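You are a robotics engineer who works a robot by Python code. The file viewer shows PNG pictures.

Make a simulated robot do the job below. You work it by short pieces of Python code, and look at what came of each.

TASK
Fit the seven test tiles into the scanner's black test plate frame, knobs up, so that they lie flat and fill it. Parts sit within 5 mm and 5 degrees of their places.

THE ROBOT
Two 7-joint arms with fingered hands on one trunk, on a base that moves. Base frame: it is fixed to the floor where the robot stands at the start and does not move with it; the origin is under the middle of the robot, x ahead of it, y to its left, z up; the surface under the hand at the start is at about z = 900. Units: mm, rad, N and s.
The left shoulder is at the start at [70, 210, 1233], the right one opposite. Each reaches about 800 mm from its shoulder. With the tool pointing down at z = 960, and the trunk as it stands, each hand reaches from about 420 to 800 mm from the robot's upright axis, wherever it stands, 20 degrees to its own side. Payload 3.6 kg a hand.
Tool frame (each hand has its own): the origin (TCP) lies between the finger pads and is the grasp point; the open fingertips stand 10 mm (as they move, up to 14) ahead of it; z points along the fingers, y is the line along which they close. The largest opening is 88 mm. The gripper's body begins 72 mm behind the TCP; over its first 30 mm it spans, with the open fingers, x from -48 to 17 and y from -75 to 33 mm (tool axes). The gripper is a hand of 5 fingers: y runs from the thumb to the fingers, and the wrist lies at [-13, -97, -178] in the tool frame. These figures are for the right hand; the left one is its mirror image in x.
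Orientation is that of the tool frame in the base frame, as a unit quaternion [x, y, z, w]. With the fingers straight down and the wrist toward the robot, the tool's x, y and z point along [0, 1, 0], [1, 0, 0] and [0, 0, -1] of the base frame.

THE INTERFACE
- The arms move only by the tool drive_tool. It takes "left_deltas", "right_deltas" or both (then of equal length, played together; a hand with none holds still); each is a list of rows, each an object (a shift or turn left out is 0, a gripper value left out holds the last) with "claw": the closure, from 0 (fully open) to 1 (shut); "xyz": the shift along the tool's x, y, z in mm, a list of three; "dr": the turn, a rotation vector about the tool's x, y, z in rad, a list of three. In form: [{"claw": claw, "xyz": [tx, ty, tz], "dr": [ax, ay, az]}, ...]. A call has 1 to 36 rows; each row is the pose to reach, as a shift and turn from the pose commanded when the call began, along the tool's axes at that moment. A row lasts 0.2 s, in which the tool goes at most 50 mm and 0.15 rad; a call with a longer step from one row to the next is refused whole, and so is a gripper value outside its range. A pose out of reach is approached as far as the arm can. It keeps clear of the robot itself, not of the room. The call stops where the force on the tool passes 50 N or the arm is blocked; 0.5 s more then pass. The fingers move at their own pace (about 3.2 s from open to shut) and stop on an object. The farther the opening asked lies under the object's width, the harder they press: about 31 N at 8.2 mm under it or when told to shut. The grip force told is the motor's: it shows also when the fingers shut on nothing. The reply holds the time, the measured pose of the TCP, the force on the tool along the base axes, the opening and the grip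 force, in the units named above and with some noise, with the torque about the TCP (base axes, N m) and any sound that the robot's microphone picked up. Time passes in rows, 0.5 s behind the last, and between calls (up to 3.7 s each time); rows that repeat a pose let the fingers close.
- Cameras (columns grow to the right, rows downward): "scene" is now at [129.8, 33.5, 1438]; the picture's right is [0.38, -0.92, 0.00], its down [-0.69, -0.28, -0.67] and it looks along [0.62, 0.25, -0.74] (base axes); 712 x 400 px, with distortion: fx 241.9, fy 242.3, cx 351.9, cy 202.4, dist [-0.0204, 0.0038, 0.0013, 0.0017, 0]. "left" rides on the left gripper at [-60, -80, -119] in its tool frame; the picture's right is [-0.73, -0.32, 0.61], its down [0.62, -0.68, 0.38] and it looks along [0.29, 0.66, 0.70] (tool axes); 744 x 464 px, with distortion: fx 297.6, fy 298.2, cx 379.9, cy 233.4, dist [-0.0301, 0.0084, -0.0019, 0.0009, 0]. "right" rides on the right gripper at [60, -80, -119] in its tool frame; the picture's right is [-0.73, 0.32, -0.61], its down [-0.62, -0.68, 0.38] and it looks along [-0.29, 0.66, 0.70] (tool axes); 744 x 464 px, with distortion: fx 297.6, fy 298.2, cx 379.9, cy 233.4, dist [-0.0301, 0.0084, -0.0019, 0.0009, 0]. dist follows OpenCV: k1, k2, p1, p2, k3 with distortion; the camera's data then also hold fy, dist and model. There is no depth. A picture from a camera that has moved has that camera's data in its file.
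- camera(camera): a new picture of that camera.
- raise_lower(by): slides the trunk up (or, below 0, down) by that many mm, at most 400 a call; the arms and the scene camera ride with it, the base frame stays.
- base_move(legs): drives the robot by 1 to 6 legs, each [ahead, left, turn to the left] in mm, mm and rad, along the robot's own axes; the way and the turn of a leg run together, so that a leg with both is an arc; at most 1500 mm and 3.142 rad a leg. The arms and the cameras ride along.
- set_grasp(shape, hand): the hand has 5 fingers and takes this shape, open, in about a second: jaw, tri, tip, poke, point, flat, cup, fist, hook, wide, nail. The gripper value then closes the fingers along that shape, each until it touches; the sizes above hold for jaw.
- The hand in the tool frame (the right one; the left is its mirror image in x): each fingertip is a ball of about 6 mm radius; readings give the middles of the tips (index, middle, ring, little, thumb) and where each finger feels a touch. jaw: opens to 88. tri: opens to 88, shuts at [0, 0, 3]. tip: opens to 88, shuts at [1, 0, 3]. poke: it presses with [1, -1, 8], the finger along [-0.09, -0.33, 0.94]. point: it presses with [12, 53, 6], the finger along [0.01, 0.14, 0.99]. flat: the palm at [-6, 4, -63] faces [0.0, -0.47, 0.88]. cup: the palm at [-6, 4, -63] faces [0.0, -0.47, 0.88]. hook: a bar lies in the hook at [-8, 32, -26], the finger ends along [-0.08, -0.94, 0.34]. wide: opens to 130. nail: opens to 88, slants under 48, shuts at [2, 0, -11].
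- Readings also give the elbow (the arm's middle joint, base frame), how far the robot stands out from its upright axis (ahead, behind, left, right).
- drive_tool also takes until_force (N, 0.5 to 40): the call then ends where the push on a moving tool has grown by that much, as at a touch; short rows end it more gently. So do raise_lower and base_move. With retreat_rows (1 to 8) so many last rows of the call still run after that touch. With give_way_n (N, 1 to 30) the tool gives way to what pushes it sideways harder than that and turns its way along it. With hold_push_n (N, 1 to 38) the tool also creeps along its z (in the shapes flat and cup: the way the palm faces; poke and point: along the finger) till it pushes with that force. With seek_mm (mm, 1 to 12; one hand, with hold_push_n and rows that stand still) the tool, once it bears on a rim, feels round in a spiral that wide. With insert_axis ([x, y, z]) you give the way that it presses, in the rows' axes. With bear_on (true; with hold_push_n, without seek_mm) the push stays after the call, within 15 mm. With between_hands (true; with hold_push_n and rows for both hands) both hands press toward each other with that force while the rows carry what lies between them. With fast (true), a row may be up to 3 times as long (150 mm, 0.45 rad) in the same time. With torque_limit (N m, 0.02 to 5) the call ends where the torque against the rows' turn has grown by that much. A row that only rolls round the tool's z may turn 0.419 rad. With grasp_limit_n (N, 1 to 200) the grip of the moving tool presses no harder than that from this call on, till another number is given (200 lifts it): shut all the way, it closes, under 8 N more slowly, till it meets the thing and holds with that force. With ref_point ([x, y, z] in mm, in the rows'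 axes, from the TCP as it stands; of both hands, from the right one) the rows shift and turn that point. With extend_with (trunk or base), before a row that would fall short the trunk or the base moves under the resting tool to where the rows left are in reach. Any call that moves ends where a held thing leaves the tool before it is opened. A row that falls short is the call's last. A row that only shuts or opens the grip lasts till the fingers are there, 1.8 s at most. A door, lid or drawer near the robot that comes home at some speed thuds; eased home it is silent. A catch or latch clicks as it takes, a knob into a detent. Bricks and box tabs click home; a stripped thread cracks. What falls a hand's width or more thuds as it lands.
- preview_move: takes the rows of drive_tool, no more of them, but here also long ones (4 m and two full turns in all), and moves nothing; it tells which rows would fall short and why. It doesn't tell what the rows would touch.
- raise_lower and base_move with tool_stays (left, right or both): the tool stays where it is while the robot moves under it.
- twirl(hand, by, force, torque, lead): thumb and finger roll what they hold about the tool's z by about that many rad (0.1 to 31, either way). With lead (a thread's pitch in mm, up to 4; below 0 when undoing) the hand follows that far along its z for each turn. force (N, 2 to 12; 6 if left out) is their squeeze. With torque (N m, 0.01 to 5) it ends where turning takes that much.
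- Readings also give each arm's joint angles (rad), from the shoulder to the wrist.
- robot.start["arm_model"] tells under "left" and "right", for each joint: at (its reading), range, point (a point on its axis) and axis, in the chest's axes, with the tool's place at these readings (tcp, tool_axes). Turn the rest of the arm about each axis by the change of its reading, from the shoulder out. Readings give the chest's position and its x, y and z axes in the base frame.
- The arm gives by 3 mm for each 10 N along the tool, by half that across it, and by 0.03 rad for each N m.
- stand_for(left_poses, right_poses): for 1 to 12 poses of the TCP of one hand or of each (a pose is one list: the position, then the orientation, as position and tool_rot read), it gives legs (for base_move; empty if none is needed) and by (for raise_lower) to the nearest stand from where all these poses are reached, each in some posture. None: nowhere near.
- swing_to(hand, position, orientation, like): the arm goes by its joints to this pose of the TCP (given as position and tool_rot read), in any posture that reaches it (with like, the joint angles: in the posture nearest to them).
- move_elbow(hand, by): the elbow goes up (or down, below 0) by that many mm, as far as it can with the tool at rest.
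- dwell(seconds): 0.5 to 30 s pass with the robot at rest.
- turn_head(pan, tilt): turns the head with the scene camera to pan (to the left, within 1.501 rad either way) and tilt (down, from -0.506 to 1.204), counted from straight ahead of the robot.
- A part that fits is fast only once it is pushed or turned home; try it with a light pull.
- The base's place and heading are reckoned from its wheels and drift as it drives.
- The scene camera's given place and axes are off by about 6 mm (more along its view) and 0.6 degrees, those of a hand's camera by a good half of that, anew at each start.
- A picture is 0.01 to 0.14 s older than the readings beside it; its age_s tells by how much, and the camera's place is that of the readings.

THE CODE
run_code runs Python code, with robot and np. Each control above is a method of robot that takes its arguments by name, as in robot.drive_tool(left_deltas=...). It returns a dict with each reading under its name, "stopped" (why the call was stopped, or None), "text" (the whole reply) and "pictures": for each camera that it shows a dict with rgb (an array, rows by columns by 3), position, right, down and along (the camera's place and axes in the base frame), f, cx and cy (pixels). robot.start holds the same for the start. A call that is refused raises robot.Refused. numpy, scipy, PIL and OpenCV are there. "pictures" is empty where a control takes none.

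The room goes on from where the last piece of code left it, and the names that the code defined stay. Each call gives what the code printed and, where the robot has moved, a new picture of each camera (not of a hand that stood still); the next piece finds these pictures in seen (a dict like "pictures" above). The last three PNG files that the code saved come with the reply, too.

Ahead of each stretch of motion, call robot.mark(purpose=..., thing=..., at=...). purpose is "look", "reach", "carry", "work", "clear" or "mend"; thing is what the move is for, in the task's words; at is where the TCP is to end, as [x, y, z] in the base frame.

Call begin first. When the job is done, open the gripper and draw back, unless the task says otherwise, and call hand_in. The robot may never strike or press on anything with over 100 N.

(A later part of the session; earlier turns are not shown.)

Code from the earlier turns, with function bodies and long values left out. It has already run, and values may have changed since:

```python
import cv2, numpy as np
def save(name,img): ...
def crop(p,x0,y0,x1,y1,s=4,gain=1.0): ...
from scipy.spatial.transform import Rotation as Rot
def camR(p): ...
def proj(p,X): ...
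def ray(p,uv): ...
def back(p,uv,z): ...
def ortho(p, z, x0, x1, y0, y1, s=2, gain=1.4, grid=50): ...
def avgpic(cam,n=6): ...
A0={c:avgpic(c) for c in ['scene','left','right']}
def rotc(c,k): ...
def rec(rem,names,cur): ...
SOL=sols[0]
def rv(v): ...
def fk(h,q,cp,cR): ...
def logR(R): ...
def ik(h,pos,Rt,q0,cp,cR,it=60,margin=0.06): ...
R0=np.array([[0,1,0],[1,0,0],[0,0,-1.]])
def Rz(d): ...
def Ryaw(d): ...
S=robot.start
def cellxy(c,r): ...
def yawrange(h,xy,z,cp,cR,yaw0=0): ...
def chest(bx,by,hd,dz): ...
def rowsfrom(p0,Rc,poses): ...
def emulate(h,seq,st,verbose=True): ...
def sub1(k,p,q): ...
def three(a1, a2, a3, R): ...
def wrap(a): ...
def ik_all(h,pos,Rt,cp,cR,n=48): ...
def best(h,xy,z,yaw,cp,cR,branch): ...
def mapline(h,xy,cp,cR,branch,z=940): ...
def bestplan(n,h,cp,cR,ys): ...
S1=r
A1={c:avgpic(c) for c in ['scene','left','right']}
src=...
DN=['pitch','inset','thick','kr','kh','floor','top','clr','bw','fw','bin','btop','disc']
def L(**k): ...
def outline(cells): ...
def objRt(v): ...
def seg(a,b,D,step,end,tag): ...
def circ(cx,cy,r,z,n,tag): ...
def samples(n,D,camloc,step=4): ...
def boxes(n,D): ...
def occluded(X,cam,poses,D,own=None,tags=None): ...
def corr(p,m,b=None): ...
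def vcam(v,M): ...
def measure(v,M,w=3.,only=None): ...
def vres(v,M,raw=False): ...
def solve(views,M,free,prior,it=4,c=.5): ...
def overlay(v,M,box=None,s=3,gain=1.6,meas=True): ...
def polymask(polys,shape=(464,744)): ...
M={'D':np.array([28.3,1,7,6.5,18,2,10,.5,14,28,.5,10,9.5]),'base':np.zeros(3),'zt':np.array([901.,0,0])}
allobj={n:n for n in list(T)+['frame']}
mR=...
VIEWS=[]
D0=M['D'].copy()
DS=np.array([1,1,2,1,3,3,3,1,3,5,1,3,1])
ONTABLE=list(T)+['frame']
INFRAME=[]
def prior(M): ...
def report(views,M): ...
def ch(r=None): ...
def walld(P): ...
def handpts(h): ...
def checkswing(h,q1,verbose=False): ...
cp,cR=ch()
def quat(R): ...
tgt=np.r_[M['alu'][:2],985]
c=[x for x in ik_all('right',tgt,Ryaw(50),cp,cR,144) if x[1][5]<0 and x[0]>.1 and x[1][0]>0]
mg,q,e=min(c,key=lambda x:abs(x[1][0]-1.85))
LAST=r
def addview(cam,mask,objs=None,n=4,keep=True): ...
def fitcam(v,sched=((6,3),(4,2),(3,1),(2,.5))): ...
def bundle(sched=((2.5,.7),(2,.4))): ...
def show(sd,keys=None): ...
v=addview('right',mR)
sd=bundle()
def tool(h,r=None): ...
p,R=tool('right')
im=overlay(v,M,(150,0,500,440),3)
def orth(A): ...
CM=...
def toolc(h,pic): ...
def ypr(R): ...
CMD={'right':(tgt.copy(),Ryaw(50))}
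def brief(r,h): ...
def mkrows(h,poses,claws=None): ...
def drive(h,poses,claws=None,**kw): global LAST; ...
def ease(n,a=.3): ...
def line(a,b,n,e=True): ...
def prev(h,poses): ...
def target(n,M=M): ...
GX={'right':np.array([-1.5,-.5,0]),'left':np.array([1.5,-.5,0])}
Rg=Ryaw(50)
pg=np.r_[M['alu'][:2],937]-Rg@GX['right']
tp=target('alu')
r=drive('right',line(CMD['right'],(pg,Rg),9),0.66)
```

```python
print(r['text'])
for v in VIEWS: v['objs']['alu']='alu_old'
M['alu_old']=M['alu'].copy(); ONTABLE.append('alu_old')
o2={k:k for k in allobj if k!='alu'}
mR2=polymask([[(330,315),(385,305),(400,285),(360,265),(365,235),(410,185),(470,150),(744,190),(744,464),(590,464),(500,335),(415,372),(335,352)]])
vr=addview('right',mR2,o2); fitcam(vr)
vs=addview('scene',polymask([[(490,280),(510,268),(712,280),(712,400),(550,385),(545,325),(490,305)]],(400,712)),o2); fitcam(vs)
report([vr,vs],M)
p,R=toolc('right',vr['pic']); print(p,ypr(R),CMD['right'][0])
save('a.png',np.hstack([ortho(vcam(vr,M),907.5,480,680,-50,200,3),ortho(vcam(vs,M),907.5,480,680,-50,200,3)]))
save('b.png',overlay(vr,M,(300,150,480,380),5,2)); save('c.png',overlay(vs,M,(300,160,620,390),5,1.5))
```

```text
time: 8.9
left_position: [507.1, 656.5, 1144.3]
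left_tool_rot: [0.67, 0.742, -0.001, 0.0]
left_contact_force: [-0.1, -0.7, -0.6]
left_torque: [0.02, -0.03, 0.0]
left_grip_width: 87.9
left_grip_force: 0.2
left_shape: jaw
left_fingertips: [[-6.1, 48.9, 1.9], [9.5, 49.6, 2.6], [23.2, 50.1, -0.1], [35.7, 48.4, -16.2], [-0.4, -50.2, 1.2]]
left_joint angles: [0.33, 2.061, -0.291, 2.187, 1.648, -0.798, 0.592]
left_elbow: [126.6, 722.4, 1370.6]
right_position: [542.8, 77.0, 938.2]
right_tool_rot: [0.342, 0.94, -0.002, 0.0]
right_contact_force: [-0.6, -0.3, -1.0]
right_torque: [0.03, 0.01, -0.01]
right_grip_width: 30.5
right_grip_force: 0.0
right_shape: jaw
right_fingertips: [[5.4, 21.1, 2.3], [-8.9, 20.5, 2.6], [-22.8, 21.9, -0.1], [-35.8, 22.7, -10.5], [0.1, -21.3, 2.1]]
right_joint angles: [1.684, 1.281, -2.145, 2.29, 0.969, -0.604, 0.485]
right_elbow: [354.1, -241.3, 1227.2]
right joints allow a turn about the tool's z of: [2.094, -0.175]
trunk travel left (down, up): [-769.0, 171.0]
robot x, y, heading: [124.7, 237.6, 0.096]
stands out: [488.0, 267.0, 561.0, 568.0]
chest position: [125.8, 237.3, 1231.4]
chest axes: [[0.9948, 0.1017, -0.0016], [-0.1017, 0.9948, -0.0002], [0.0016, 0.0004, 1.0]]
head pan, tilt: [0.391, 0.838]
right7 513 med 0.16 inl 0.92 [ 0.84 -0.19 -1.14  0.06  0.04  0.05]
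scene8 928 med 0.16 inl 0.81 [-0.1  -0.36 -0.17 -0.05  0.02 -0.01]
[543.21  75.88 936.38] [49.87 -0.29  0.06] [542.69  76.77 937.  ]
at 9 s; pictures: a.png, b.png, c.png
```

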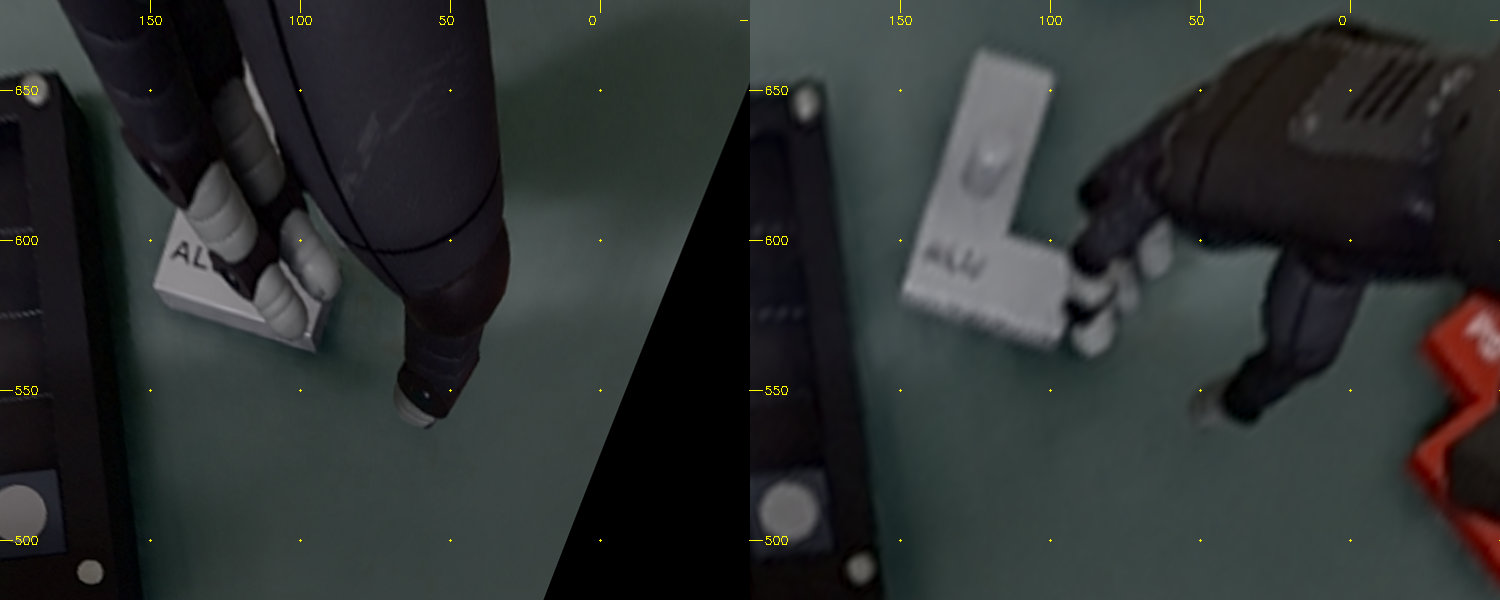

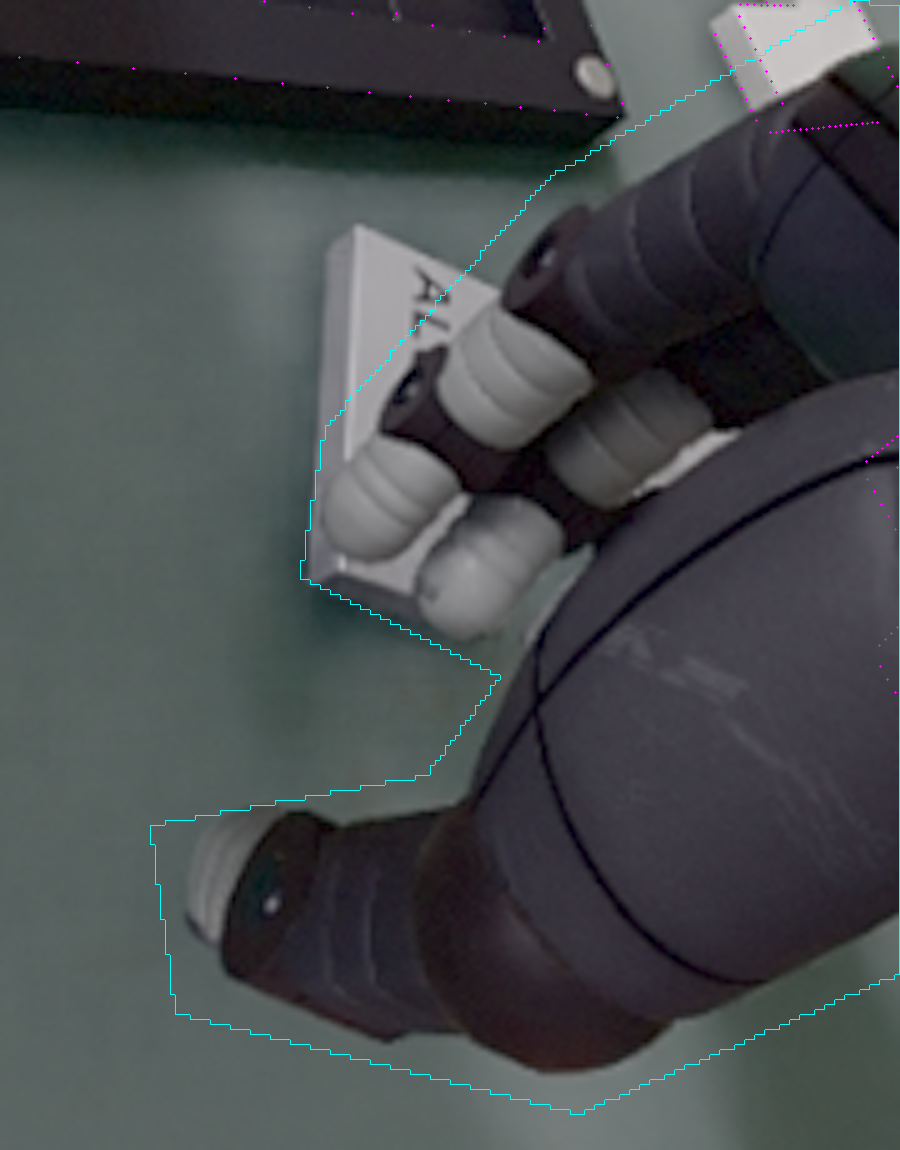

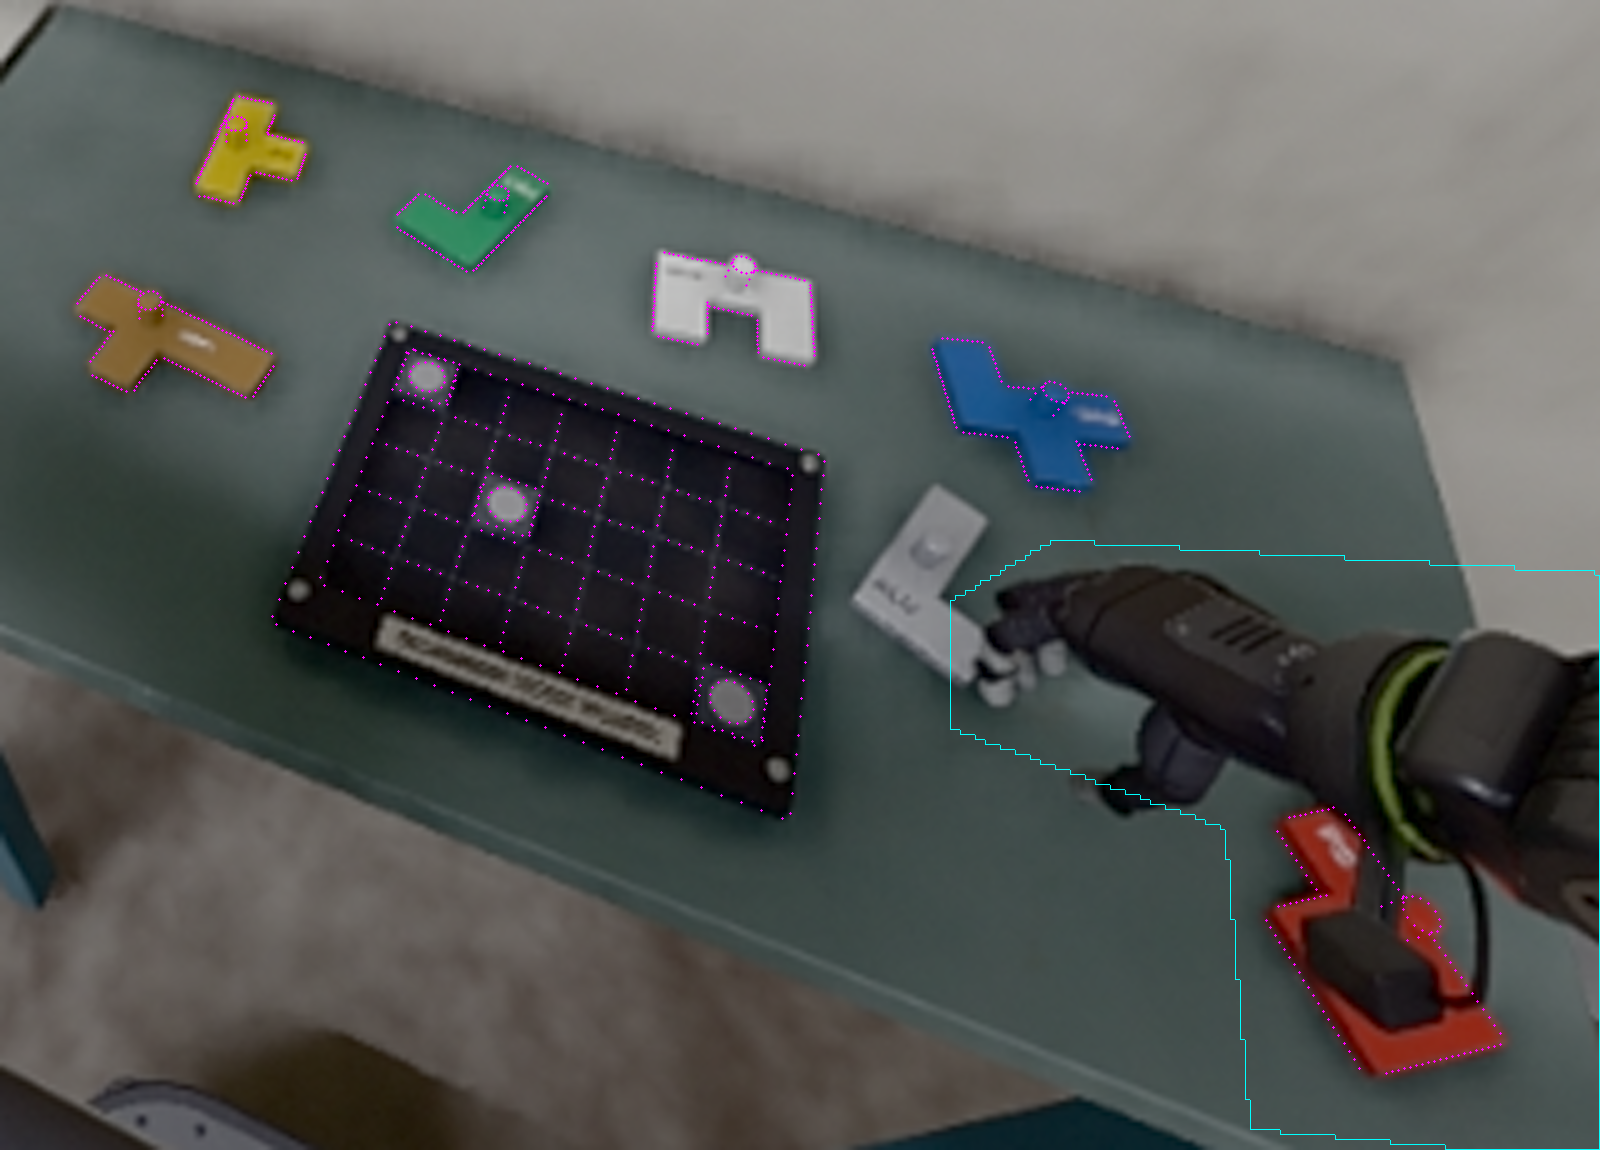

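```python
M['alu'][[0,1,3]]=[616,123,-17]
for v in (vr,vs): v['objs']['alu']='alu'
for w,c in [(4,2),(3,1),(2,.5)]:
    for v in (vr,vs): measure(v,M,w)
    solve([vr,vs],M,['alu'],prior,3,c)
sd=bundle(); show(sd,['D','zt','m_right','alu','frame']); report([vr,vs],M)
def arc(a,b,n,up):
    ps=line(a,b,n); ts=ease(n)
    return [(p+[0,0,up*np.sin(np.pi*min(t,1))**.7 if t<.9999 else 0],R) for (p,R),t in zip(ps,ts)]
Rg=Ryaw(50); pg=np.r_[M['alu'][:2],940]-Rg@GX['right']
path=arc(CMD['right'],(pg,Rg),7,12)
pr=prev('right',path+[(pg-[0,0,20],Rg),(pg+[0,0,30],Rg),(np.r_[tp[:2],960],Ryaw(74)),(np.r_[tp[:2],926],Ryaw(74))])
if 'every row is in reach' in pr and np.linalg.norm(M['alu'][:2]-[616,123])<5:
    robot.mark(purpose='reach',thing='ALU test tile',at=[*pg[:2].round(1).tolist(),920])
    r=drive('right',path,0.66)
```

```text
D [28.09  0.44  7.04  6.18 17.62  5.93 12.09  0.33 14.32 25.76  0.63 12.94  9.12] [0.07 0.04 0.15 0.07 0.14 0.18 0.31 0.17 0.29 0.62 0.09 0.2  0.05]
zt [900.18   0.05   0.  ] [1.92 0.08 0.09]
m_right [ 2.21  1.77  4.47 -0.18 -0.38 -0.  ] [1.36 1.15 1.75 0.11 0.11 0.12]
alu [615.46 124.88 900.05 -17.61   0.05  -0.  ] [1.08 1.03 1.96 0.48 0.08 0.1 ]
frame [552.04 278.48 900.18   6.63   0.04   0.02] [1.29 1.13 1.93 0.14 0.08 0.09]
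right7 545 med 0.15 inl 0.90 [ 0.42 -0.11 -0.57  0.04  0.04  0.04]
scene8 1000 med 0.17 inl 0.80 [ 0.    0.   -0.02 -0.01  0.01 -0.  ]
every row is in reach
t=10.8 stopped=None pos=[613.1, 125.3, 939.8] F=[-0.5, -0.9, -0.6] Tq=[0.01, -0.01, -0.02] w=30.6 gf=0.0
  q=[1.677, 0.993, -2.093, 2.035, 1.094, -0.562, 0.513] tips=[[5.4, 21.1, 2.3], [-8.9, 20.5, 2.6], [-22.8, 21.9, -0.1], [-35.8, 22.7, -10.5], [0.1, -21.3, 2.1]]
  right joints allow a turn about the tool's z of: [2.793, 0.0]
at 11 s; pictures: scene, right
```

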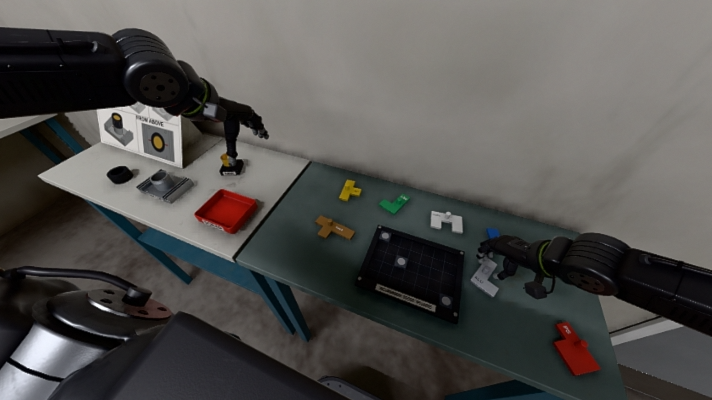

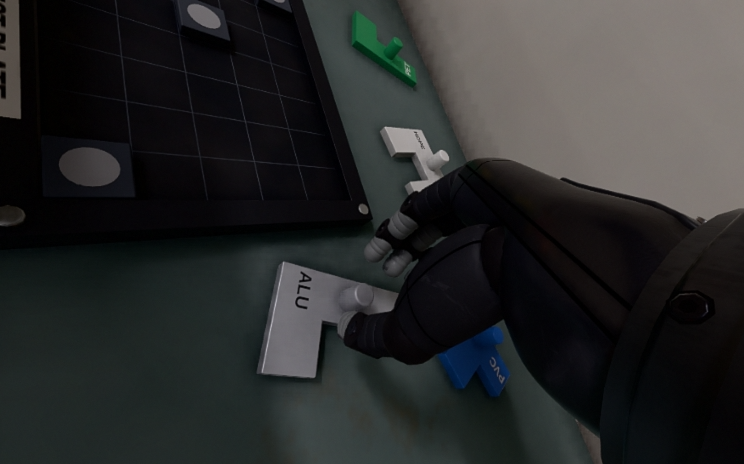

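```python
def truetool(v):
    # tool pose consistent with the fitted camera pose of this view
    h=v['cam']; p,R=toolc(h,v['pic']); a=corr(v['pic'],M['m_'+h]); b=vcam(v,M)
    Q=camR(b).T@camR(a); return Q@(p-a['position'])+b['position'],Q@R
def ovtips(v,box,s=5,gain=2):
    im=overlay(v,M,box,s,gain); p,R=truetool(v); c=vcam(v,M)
    for X in np.array(v['r'][v['cam']+'_fingertips'])@R.T+p:
        u=proj(c,X); rr=6*298/np.linalg.norm(X-c['position'])
        cv2.circle(im,tuple(int(a) for a in (u-box[:2]+.5)*s),int(rr*s),(0,255,0),1)
    return im
v=addview('right',mR2); fitcam(v); sd=bundle(); show(sd,['D','zt','m_right','alu','frame']); report(VIEWS,M)
p,R=truetool(v); print(toolc('right',v['pic'])[0],p,ypr(R),CMD['right'][0]); print('knob base in tool',R.T@(M['alu'][:3]+[0,0,7]-p))
save('a.png',ovtips(v,(240,170,480,400)))
```

```text
D [28.09  0.44  7.09  6.21 17.69  5.92 12.17  0.29 14.31 25.81  0.68 12.96  9.09] [0.07 0.03 0.13 0.06 0.12 0.16 0.27 0.14 0.26 0.62 0.07 0.17 0.04]
zt [900.25   0.06   0.  ] [1.9  0.08 0.09]
m_right [ 2.14  1.96  4.   -0.16 -0.39 -0.01] [1.33 1.11 1.69 0.1  0.1  0.12]
alu [615.11 124.76 900.08 -17.64   0.06   0.  ] [1.01 0.96 1.93 0.22 0.08 0.09]
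frame [551.64 278.53 900.25   6.66   0.06   0.01] [1.19 1.06 1.9  0.14 0.08 0.09]
scene0 1088 med 0.17 inl 0.75 [-0.1   0.01 -0.06 -0.    0.    0.01]
left0 931 med 0.13 inl 0.89 [-0.16  0.23  0.12 -0.   -0.01 -0.02]
right0 463 med 0.10 inl 0.93 [ 0.76 -0.14 -0.27 -0.   -0.06 -0.  ]
scene1 1092 med 0.15 inl 0.84 [ 0.05  0.1   0.07  0.    0.01 -0.01]
left1 313 med 0.18 inl 0.84 [ 0.05 -0.23 -0.13  0.01  0.03  0.01]
right1 461 med 0.12 inl 0.90 [-0.57  0.13  0.04  0.02 -0.06 -0.03]
right6 695 med 0.14 inl 0.94 [-0.62  0.07  1.04 -0.08  0.06 -0.01]
right7 544 med 0.14 inl 0.91 [ 0.32 -0.19 -0.43  0.05  0.04  0.04]
scene8 999 med 0.17 inl 0.80 [-0.02 -0.02 -0.03 -0.01  0.01 -0.  ]
right9 594 med 0.13 inl 0.89 [ 0.26  0.25 -0.29 -0.   -0.02 -0.  ]
[614.58 125.1  938.8 ] [614.58 124.73 939.04] [49.9  -0.21  0.08] [614.63 126.23 940.  ]
knob base in tool [-0.34  0.49 31.96]
at 11 s; pictures: a.png
```

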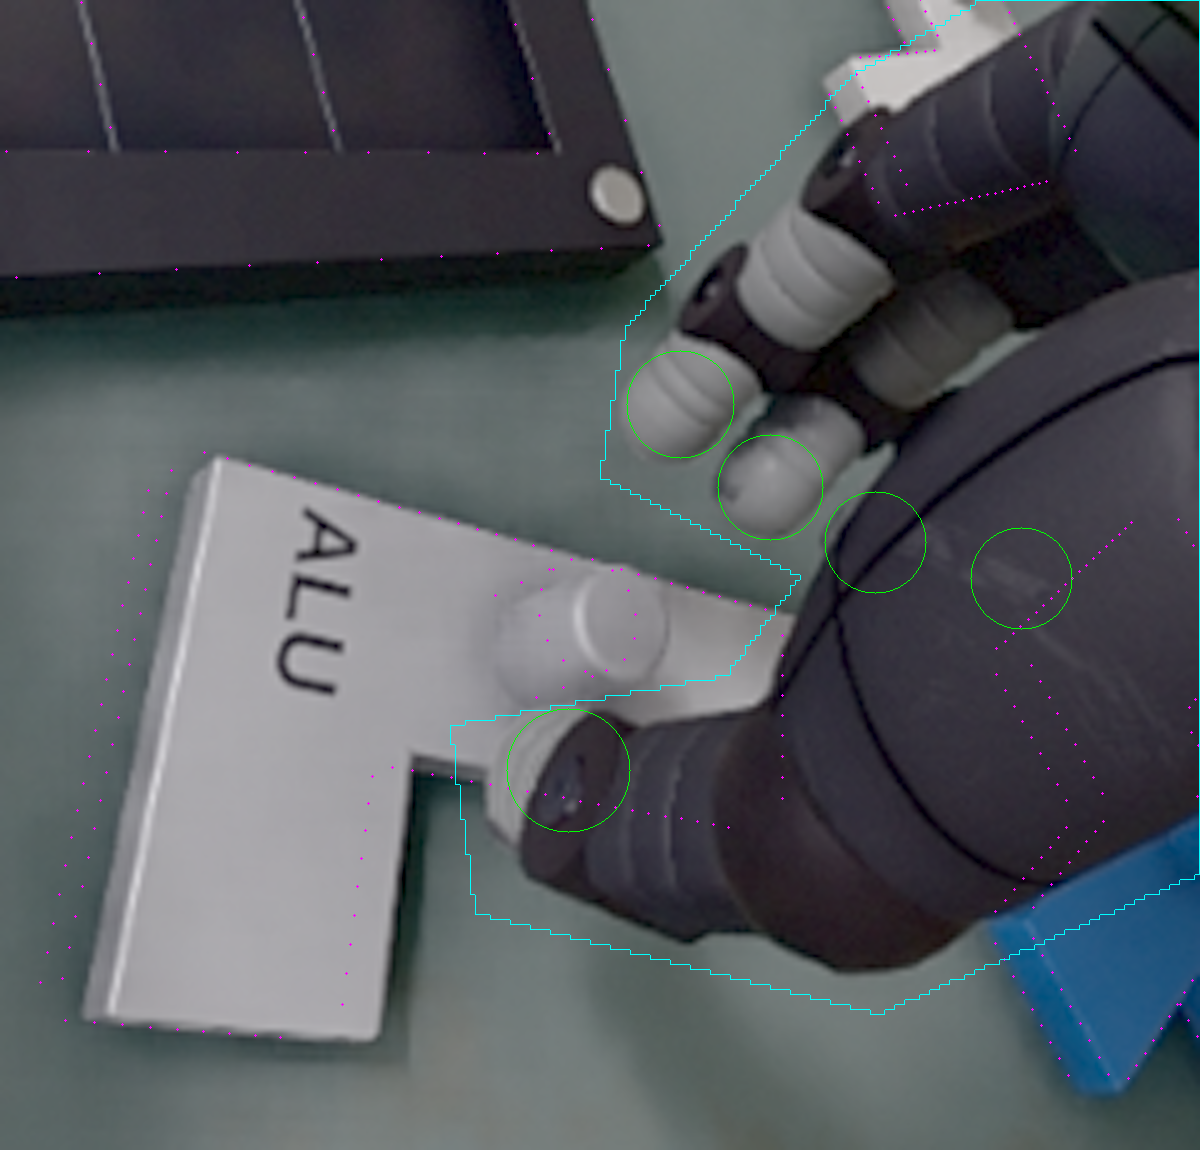

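```python
def score(v,n):
    measure(v,M,2,[n]); e=vres(v,M,True)
    return float((np.concatenate([m['wt'] for m in v['meas']])*np.exp(-.5*(e/.5)**2)).sum()) if len(e) else 0
def fitobj(v,n,sig=(5,5,.05,5,.05,.05),spread=3,angs=(0,)):
    k=v['objs'][n]; x0=M[k].copy(); sig=np.array(sig,float); res=[]
    for da in angs:
      for dx,dy in ([(0,0),(1,0),(-1,0),(0,1),(0,-1),(1,1),(-1,1),(1,-1),(-1,-1)] if spread else [(0,0)]):
        M[k]=x0+[dx*spread,dy*spread,0,da,0,0]
        for w,c in [(5,2.5),(4,1.5),(2.5,.8),(2,.4)]:
            measure(v,M,w,[n]); sd=solve([v],M,[k],lambda M:(M[k]-x0)/sig,2,c)
        res.append((score(v,n),M[k].copy(),sd[k]))
    res.sort(key=lambda x:-x[0]); M[k]=res[0][1]; measure(v,M,2)
    print(k,'scores',[round(x[0]) for x in res],'moved',M[k]-x0,'sd',res[0][2])
fitobj(v,'alu'); sd=bundle(); show(sd,['D','zt','m_right','alu','frame'])
p,R=truetool(v); print('knob base in tool',R.T@(M['alu'][:3]+[0,0,7]-p))
save('a.png',ovtips(v,(240,170,480,400),4))
```

```text
alu scores [44, 44, 44, 29, 28, 21, 20, 20, 5] moved [ 4.11 -1.3  -0.   -0.    0.    0.  ] sd [0.09 0.08 0.05 0.16 0.05 0.05]
D [28.09  0.46  7.09  6.22 17.68  5.92 12.17  0.29 14.31 25.8   0.68 12.96  9.09] [0.07 0.03 0.12 0.06 0.12 0.16 0.27 0.14 0.26 0.62 0.07 0.17 0.04]
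zt [900.26   0.06   0.  ] [1.9  0.08 0.09]
m_right [ 2.13  1.96  3.99 -0.16 -0.39 -0.01] [1.33 1.11 1.69 0.1  0.1  0.12]
alu [619.21 123.47 900.08 -17.65   0.06   0.  ] [0.99 0.96 1.93 0.2  0.08 0.09]
frame [551.62 278.54 900.25   6.66   0.06   0.02] [1.19 1.06 1.9  0.14 0.08 0.09]
knob base in tool [-4.29  2.16 32.  ]
at 11 s; pictures: a.png
```

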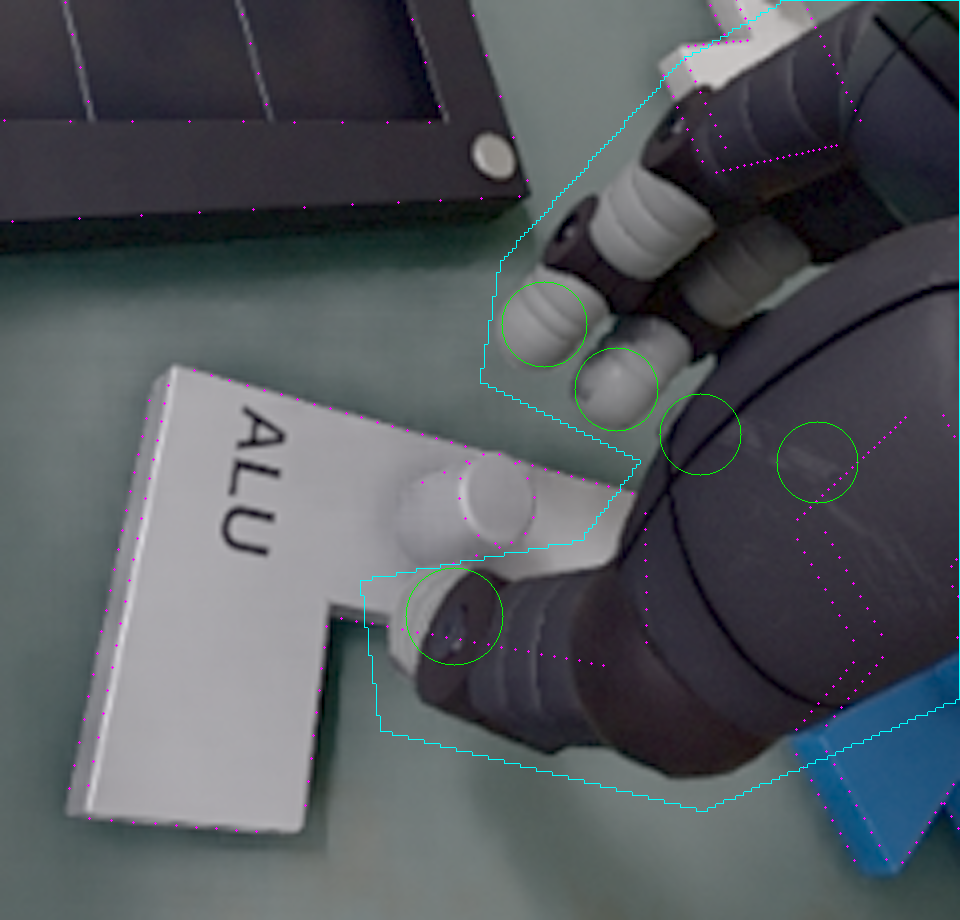

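```python
GX={'right':np.array([-1.7,-.5,13]),'left':np.array([1.7,-.5,13])}
def grasp(h,n,v,f=14):
    p,R=truetool(v); d=(M[n][:3]+[0,0,M['D'][2]])-R@GX[h]-p
    b=(CMD[h][0]+d,CMD[h][1]); print('shift',d)
    a=CMD[h]; k=max(4,int(abs(d[2])/5)+1); ts=ease(k)
    path=[(a[0]+d*[min(1,t*1.5),min(1,t*1.5),t],a[1]) for t in ts]
    r=drive(h,path,0.72,until_force=5)
    if r['stopped']: return r
    return drive(h,[b],1.0,grasp_limit_n=f)
r=grasp('right','alu',v)
```

```text
shift [  3.67   0.29 -18.91]
t=12.3 stopped=None pos=[617.9, 125.1, 922.1] F=[-0.6, 0.0, -0.6] Tq=[-0.03, -0.04, 0.0] w=24.2 gf=0.1
  q=[1.625, 0.97, -2.087, 1.993, 1.049, -0.532, 0.531] tips=[[5.8, 17.7, 3.7], [-9.2, 18.6, 4.0], [-22.7, 19.1, 0.1], [-36.3, 21.6, -11.4], [-0.2, -18.6, 2.6]]
  right joints allow a turn about the tool's z of: [2.793, 0.0]
t=14.2 stopped=None pos=[618.0, 125.3, 922.1] F=[0.2, 0.8, -0.2] Tq=[0.0, -0.01, 0.01] w=5.1 gf=9.5
  q=[1.623, 0.97, -2.087, 1.993, 1.045, -0.532, 0.532] tips=[[4.4, 4.8, 2.9], [-9.5, 7.7, 4.7], [-23.4, 1.7, 1.5], [-36.1, 3.9, -9.2], [1.4, -9.8, 1.5]]
  left_mean force: [0.02, -0.05, 0.09]
  right_mean force: [-0.05, 0.0, 0.06]
  right_touch: [[1.5, 3.1, 1.6], [-7.3, 4.8, 3.6], None, None, [-0.8, -5.4, 1.4]]
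  right joints allow a turn about the tool's z of: [2.793, 0.0]
at 14 s; pictures: scene, right
```

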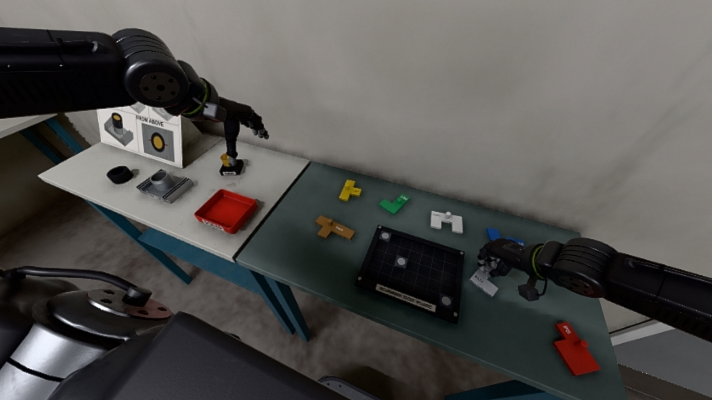

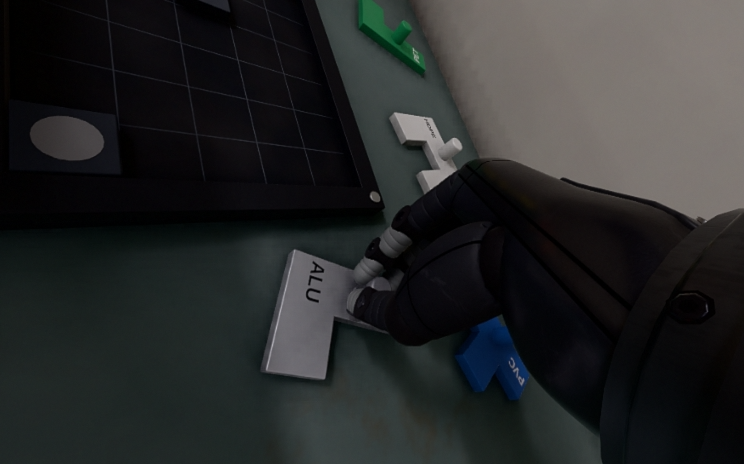

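```python
mR3=polymask([[(342,298),(350,285),(349,268),(368,238),(400,203),(470,150),(744,190),(744,464),(590,464),(500,322),(415,352),(385,338),(345,318)]])
def heldview(h,n,mask,guess=None,spread=2,angs=(0,),sig=(3,3,3,5,4,4),n_avg=4):
    o={k:k for k in allobj if k!=n}
    v=addview(h,mask,o,n=n_avg,keep=False); k='h_'+v['id']; M[k]=M[n].copy(); v['objs'][n]=k
    if guess is not None: M[k]=fromtool(toolc(h,v['pic']),guess)
    ke='e_'+v['id']
    for w,c in ((6,3),(4,2),(3,1),(2,.5),(2,.4)):
        measure(v,M,w,list(o)); solve([v],M,[ke],lambda M:M[ke]/[1.5,1.5,1.5,.2,.2,.2],3,c)
    report([v],M)
    if guess is not None: M[k]=fromtool(truetool(v),guess)
    fitobj(v,n,sig,spread,angs); v['held']=k
    v['inhand']=intool(truetool(v),M[k])
    print('tile',M[k],'knob base in tool',v['inhand'][1]+v['inhand'][0]@[0,0,7],'axis',v['inhand'][0][:,2]*57.3,'relyaw',(M[k][3]-ypr(truetool(v)[1])[0]).round(2))
    print('tool',truetool(v)[0],ypr(truetool(v)[1]),'cmd',CMD[h][0],ypr(CMD[h][1]))
    return v
def vecof(R,t):
    zz=R[:,2]; ax=np.cross([0,0,1],zz); s=np.linalg.norm(ax); w=ax/s*np.arcsin(s) if s>1e-9 else ax
    A=rv(w).T@R; return np.r_[t,(np.degrees(np.arctan2(A[1,0],A[0,0]))+90),np.degrees(w[:2])]
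def intool(tl,vec):
    R,t=objRt(vec); return tl[1].T@R,tl[1].T@(t-tl[0])
def fromtool(tl,g): return vecof(tl[1]@g[0],tl[1]@g[1]+tl[0])
def toolfor(vec,g):
    R,t=objRt(vec); Rt=R@g[0].T; return t-Rt@g[1],Rt
v=heldview('right','alu',mR3,angs=(0,-4,4)); print(M['alu'])
save('a.png',ovtips(v,(240,190,480,400),4))
```

```text
right10 483 med 0.13 inl 0.93 [-0.25  1.39  1.29  0.08 -0.11 -0.09]
h_right10 scores [33, 33, 33, 33, 33, 33, 33, 33, 33, 33, 33, 33, 33, 26, 26, 23, 22, 21, 21, 19, 16, 15, 14, 12, 12, 11, 9] moved [ 1.66 -0.26 -0.88 -2.65  0.35  0.46] sd [0.33 0.21 0.57 0.41 0.97 0.78]
tile [620.87 123.22 899.2  -20.3    0.41   0.46] knob base in tool [-3.24 -0.49 14.23] axis [ -0.7   -0.15 -57.3 ] relyaw -70.19
tool [618.77 125.67 920.43] [49.89 -0.15  0.02] cmd [618.3  126.52 921.09] [50.  0.  0.]
[619.21 123.47 900.08 -17.65   0.06   0.  ]
at 14 s; pictures: a.png
```

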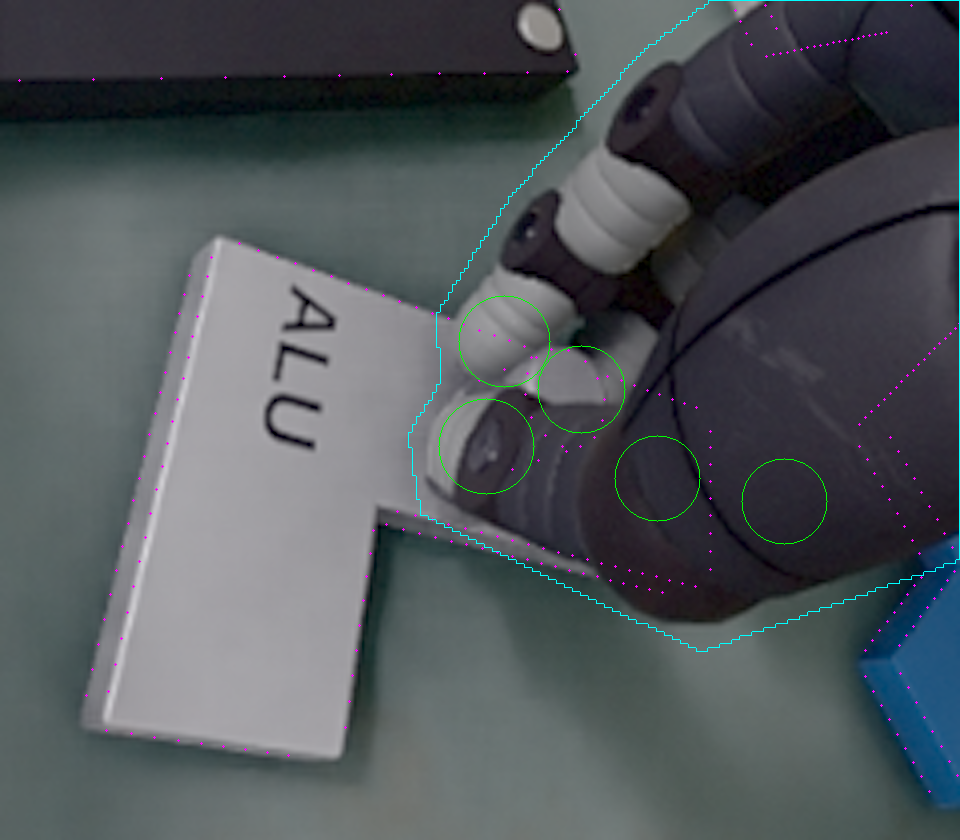

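```python
src=src.replace("'btop','disc']","'btop','disc','rho']")
old=src[src.index("            if wpx<=0.3: o+=seg"):src.index("        o+=circ(L(),L(),L(kr=1)")]
new='''            wn,wz=np.array([nrm@w,w[2]])/np.hypot(nrm@w,w[2])
            def sh(dn,dz): return np.array([L(rho=dn*nrm[0]),L(rho=dn*nrm[1]),dz])
            if wpx<=0: s_=sh(wz-1,L(rho=-1-wn)); o+=seg(at+s_,bt+s_,D,step,3,'sil')
            else:
                if wpx>2.5: s_=sh(-.15,L(rho=-.5)); o+=seg(at+s_,bt+s_,D,step,3,'crease')
                s_=sh(wz-1,L(thick=-1,rho=1-wn)); o+=seg(at+s_,bt+s_,D,step,3,'bot' if wpx>2.5 else 'mix')
'''
src=src.replace(old,new).replace("'crease':.7","'crease':.35").replace("step=4):","step=3):")
exec(src)
M['D']=np.r_[M['D'][:13],.7]; D0=np.r_[D0[:13],.7]; DS=np.r_[DS[:13],.6]
vg=v; VIEWS.append(vg); ONTABLE.append(vg['held'])
sd=bundle(((2.5,.7),(2,.4),(2,.4))); print(dict(zip(DN,M['D'].round(2)))); show(sd,['D','zt','m_right','m_left','frame',vg['held']]); report(VIEWS,M)
def tagstats(v):
    p=vcam(v,M)
    for m in v['meas']:
        R,t=objRt(M[m['k']]); e=((proj(p,(m['A']@M['D'])@R.T+t)-m['uv'])*m['nr']).sum(1)
        print(' ',v['id'],m['n'],' '.join('%s:%d %.2f'%(g,(m['tag']==g).sum(),np.median(e[m['tag']==g])) for g in np.unique(m['tag'])))
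for v in VIEWS[5:]:
    if v['cam']=='right': tagstats(v)
save('a.png',overlay(vg,M,(0,0,400,240),4,2.2))
save('b.png',overlay(vg,M,(250,240,400,390),7,1.6))
```

```text
{'pitch': np.float64(28.06), 'inset': np.float64(0.44), 'thick': np.float64(7.0), 'kr': np.float64(6.22), 'kh': np.float64(17.6), 'floor': np.float64(5.73), 'top': np.float64(12.0), 'clr': np.float64(0.28), 'bw': np.float64(14.27), 'fw': np.float64(25.73), 'bin': np.float64(0.71), 'btop': np.float64(12.76), 'disc': np.float64(9.07), 'rho': np.float64(-0.03)}
D [28.06  0.44  7.    6.22 17.6   5.73 12.    0.28 14.27 25.73  0.71 12.76  9.07 -0.03] [0.06 0.06 0.43 0.06 0.2  0.31 0.36 0.13 0.24 0.62 0.06 0.32 0.03 0.4 ]
zt [901.21   0.09  -0.02] [1.92 0.08 0.09]
m_right [ 2.27  2.3   3.79 -0.13 -0.36 -0.  ] [1.33 1.1  1.66 0.1  0.11 0.12]
m_left [-0.89 -0.35 -0.79  0.09  0.14 -0.1 ] [1.59 1.46 2.03 0.14 0.12 0.13]
frame [551.55 278.18 901.21   6.63   0.09  -0.01] [1.15 1.04 1.92 0.14 0.08 0.09]
h_right10 [620.41 122.77 900.99 -20.45   0.09  -0.02] [0.97 0.97 1.95 0.35 0.08 0.1 ]
scene0 1059 med 0.21 inl 0.71 [-0.04  0.01 -0.05  0.   -0.   -0.01]
left0 950 med 0.14 inl 0.87 [-0.11  0.23  0.22  0.   -0.02 -0.01]
right0 448 med 0.12 inl 0.92 [ 0.66 -0.13 -0.33 -0.   -0.03  0.01]
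scene1 1036 med 0.18 inl 0.81 [0.03 0.08 0.06 0.   0.01 0.01]
left1 292 med 0.24 inl 0.81 [ 0.04 -0.25 -0.23  0.01  0.03 -0.  ]
right1 426 med 0.18 inl 0.88 [-0.44  0.13 -0.1  -0.01 -0.02 -0.02]
right6 636 med 0.14 inl 0.93 [-0.51 -0.17  0.83 -0.08  0.05  0.01]
right7 485 med 0.13 inl 0.91 [ 0.35 -0.55 -0.48  0.06  0.04  0.06]
scene8 943 med 0.21 inl 0.78 [-0.04  0.01 -0.03 -0.01  0.01 -0.01]
right9 561 med 0.12 inl 0.91 [ 0.33 -0.1  -0.71 -0.02  0.01  0.01]
right10 488 med 0.12 inl 0.94 [-0.23  0.98  0.88  0.04 -0.08 -0.07]
  right1 yellow bot:8 0.18 crease:8 -0.21 kside:6 0.59 ktop:14 -0.17 mix:27 0.00
  right1 green kside:6 0.08 ktop:14 -0.15 mix:43 -0.82
  right1 white kside:6 -0.27 ktop:14 0.16 mix:31 -0.15
  right1 blue bot:20 0.16 crease:21 -0.13 kside:6 -0.22 ktop:14 -0.20 mix:14 -0.08 sil:32 0.01
  right1 frame block:24 0.16 disc:16 -0.04 inner:30 0.10 line:36 0.07 outer:36 -0.12
  right6 yellow crease:19 0.12 sil:11 0.06
  right6 green crease:26 0.06 kside:6 0.20 ktop:14 0.22 mix:2 -0.05 sil:28 -0.02
  right6 white crease:16 0.23 kside:6 0.10 ktop:14 0.19 mix:7 0.37 sil:9 0.11
  right6 alu kside:6 0.13 ktop:14 -0.20 mix:37 -0.33
  right6 frame block:72 -0.15 disc:48 0.03 inner:57 -0.13 line:192 -0.01 outer:52 0.09
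  right7 green crease:26 0.05 kside:6 0.17 ktop:14 0.43 sil:28 0.01
  right7 white crease:20 0.42 kside:6 0.07 ktop:14 0.24 sil:12 0.04
  right7 frame block:50 0.13 disc:34 -0.02 inner:44 -0.19 line:147 -0.01 outer:56 -0.26
  right7 alu bot:13 -0.01 crease:9 0.14 sil:6 -0.03
  right9 green crease:26 0.02 kside:6 0.16 ktop:14 0.29 mix:17 0.10 sil:23 -0.04
  right9 white bot:8 0.15 crease:23 0.19 kside:6 -0.11 ktop:14 0.19 sil:9 0.11
  right9 blue bot:8 -0.11 crease:15 0.30 kside:2 0.34 ktop:5 0.36 sil:8 -0.05
  right9 alu bot:18 0.00 crease:18 -0.06 kside:6 -0.05 ktop:14 0.12 mix:8 -0.69
  right9 frame block:47 -0.09 disc:30 -0.08 inner:45 -0.03 line:148 0.00 outer:43 0.11
  right10 green crease:26 0.04 kside:6 0.21 ktop:14 0.33 mix:2 -0.22 sil:21 0.01
  right10 white bot:7 0.31 crease:27 0.35 kside:6 0.04 ktop:14 0.22 sil:11 -0.02
  right10 blue bot:16 -0.02 crease:24 0.40 kside:2 -0.79 sil:16 0.31
  right10 frame block:27 -0.10 disc:16 -0.01 inner:36 0.02 line:128 0.01 outer:40 0.11
  right10 alu bot:22 0.02 crease:19 -0.08 mix:8 -0.04
at 14 s; pictures: a.png, b.png
```

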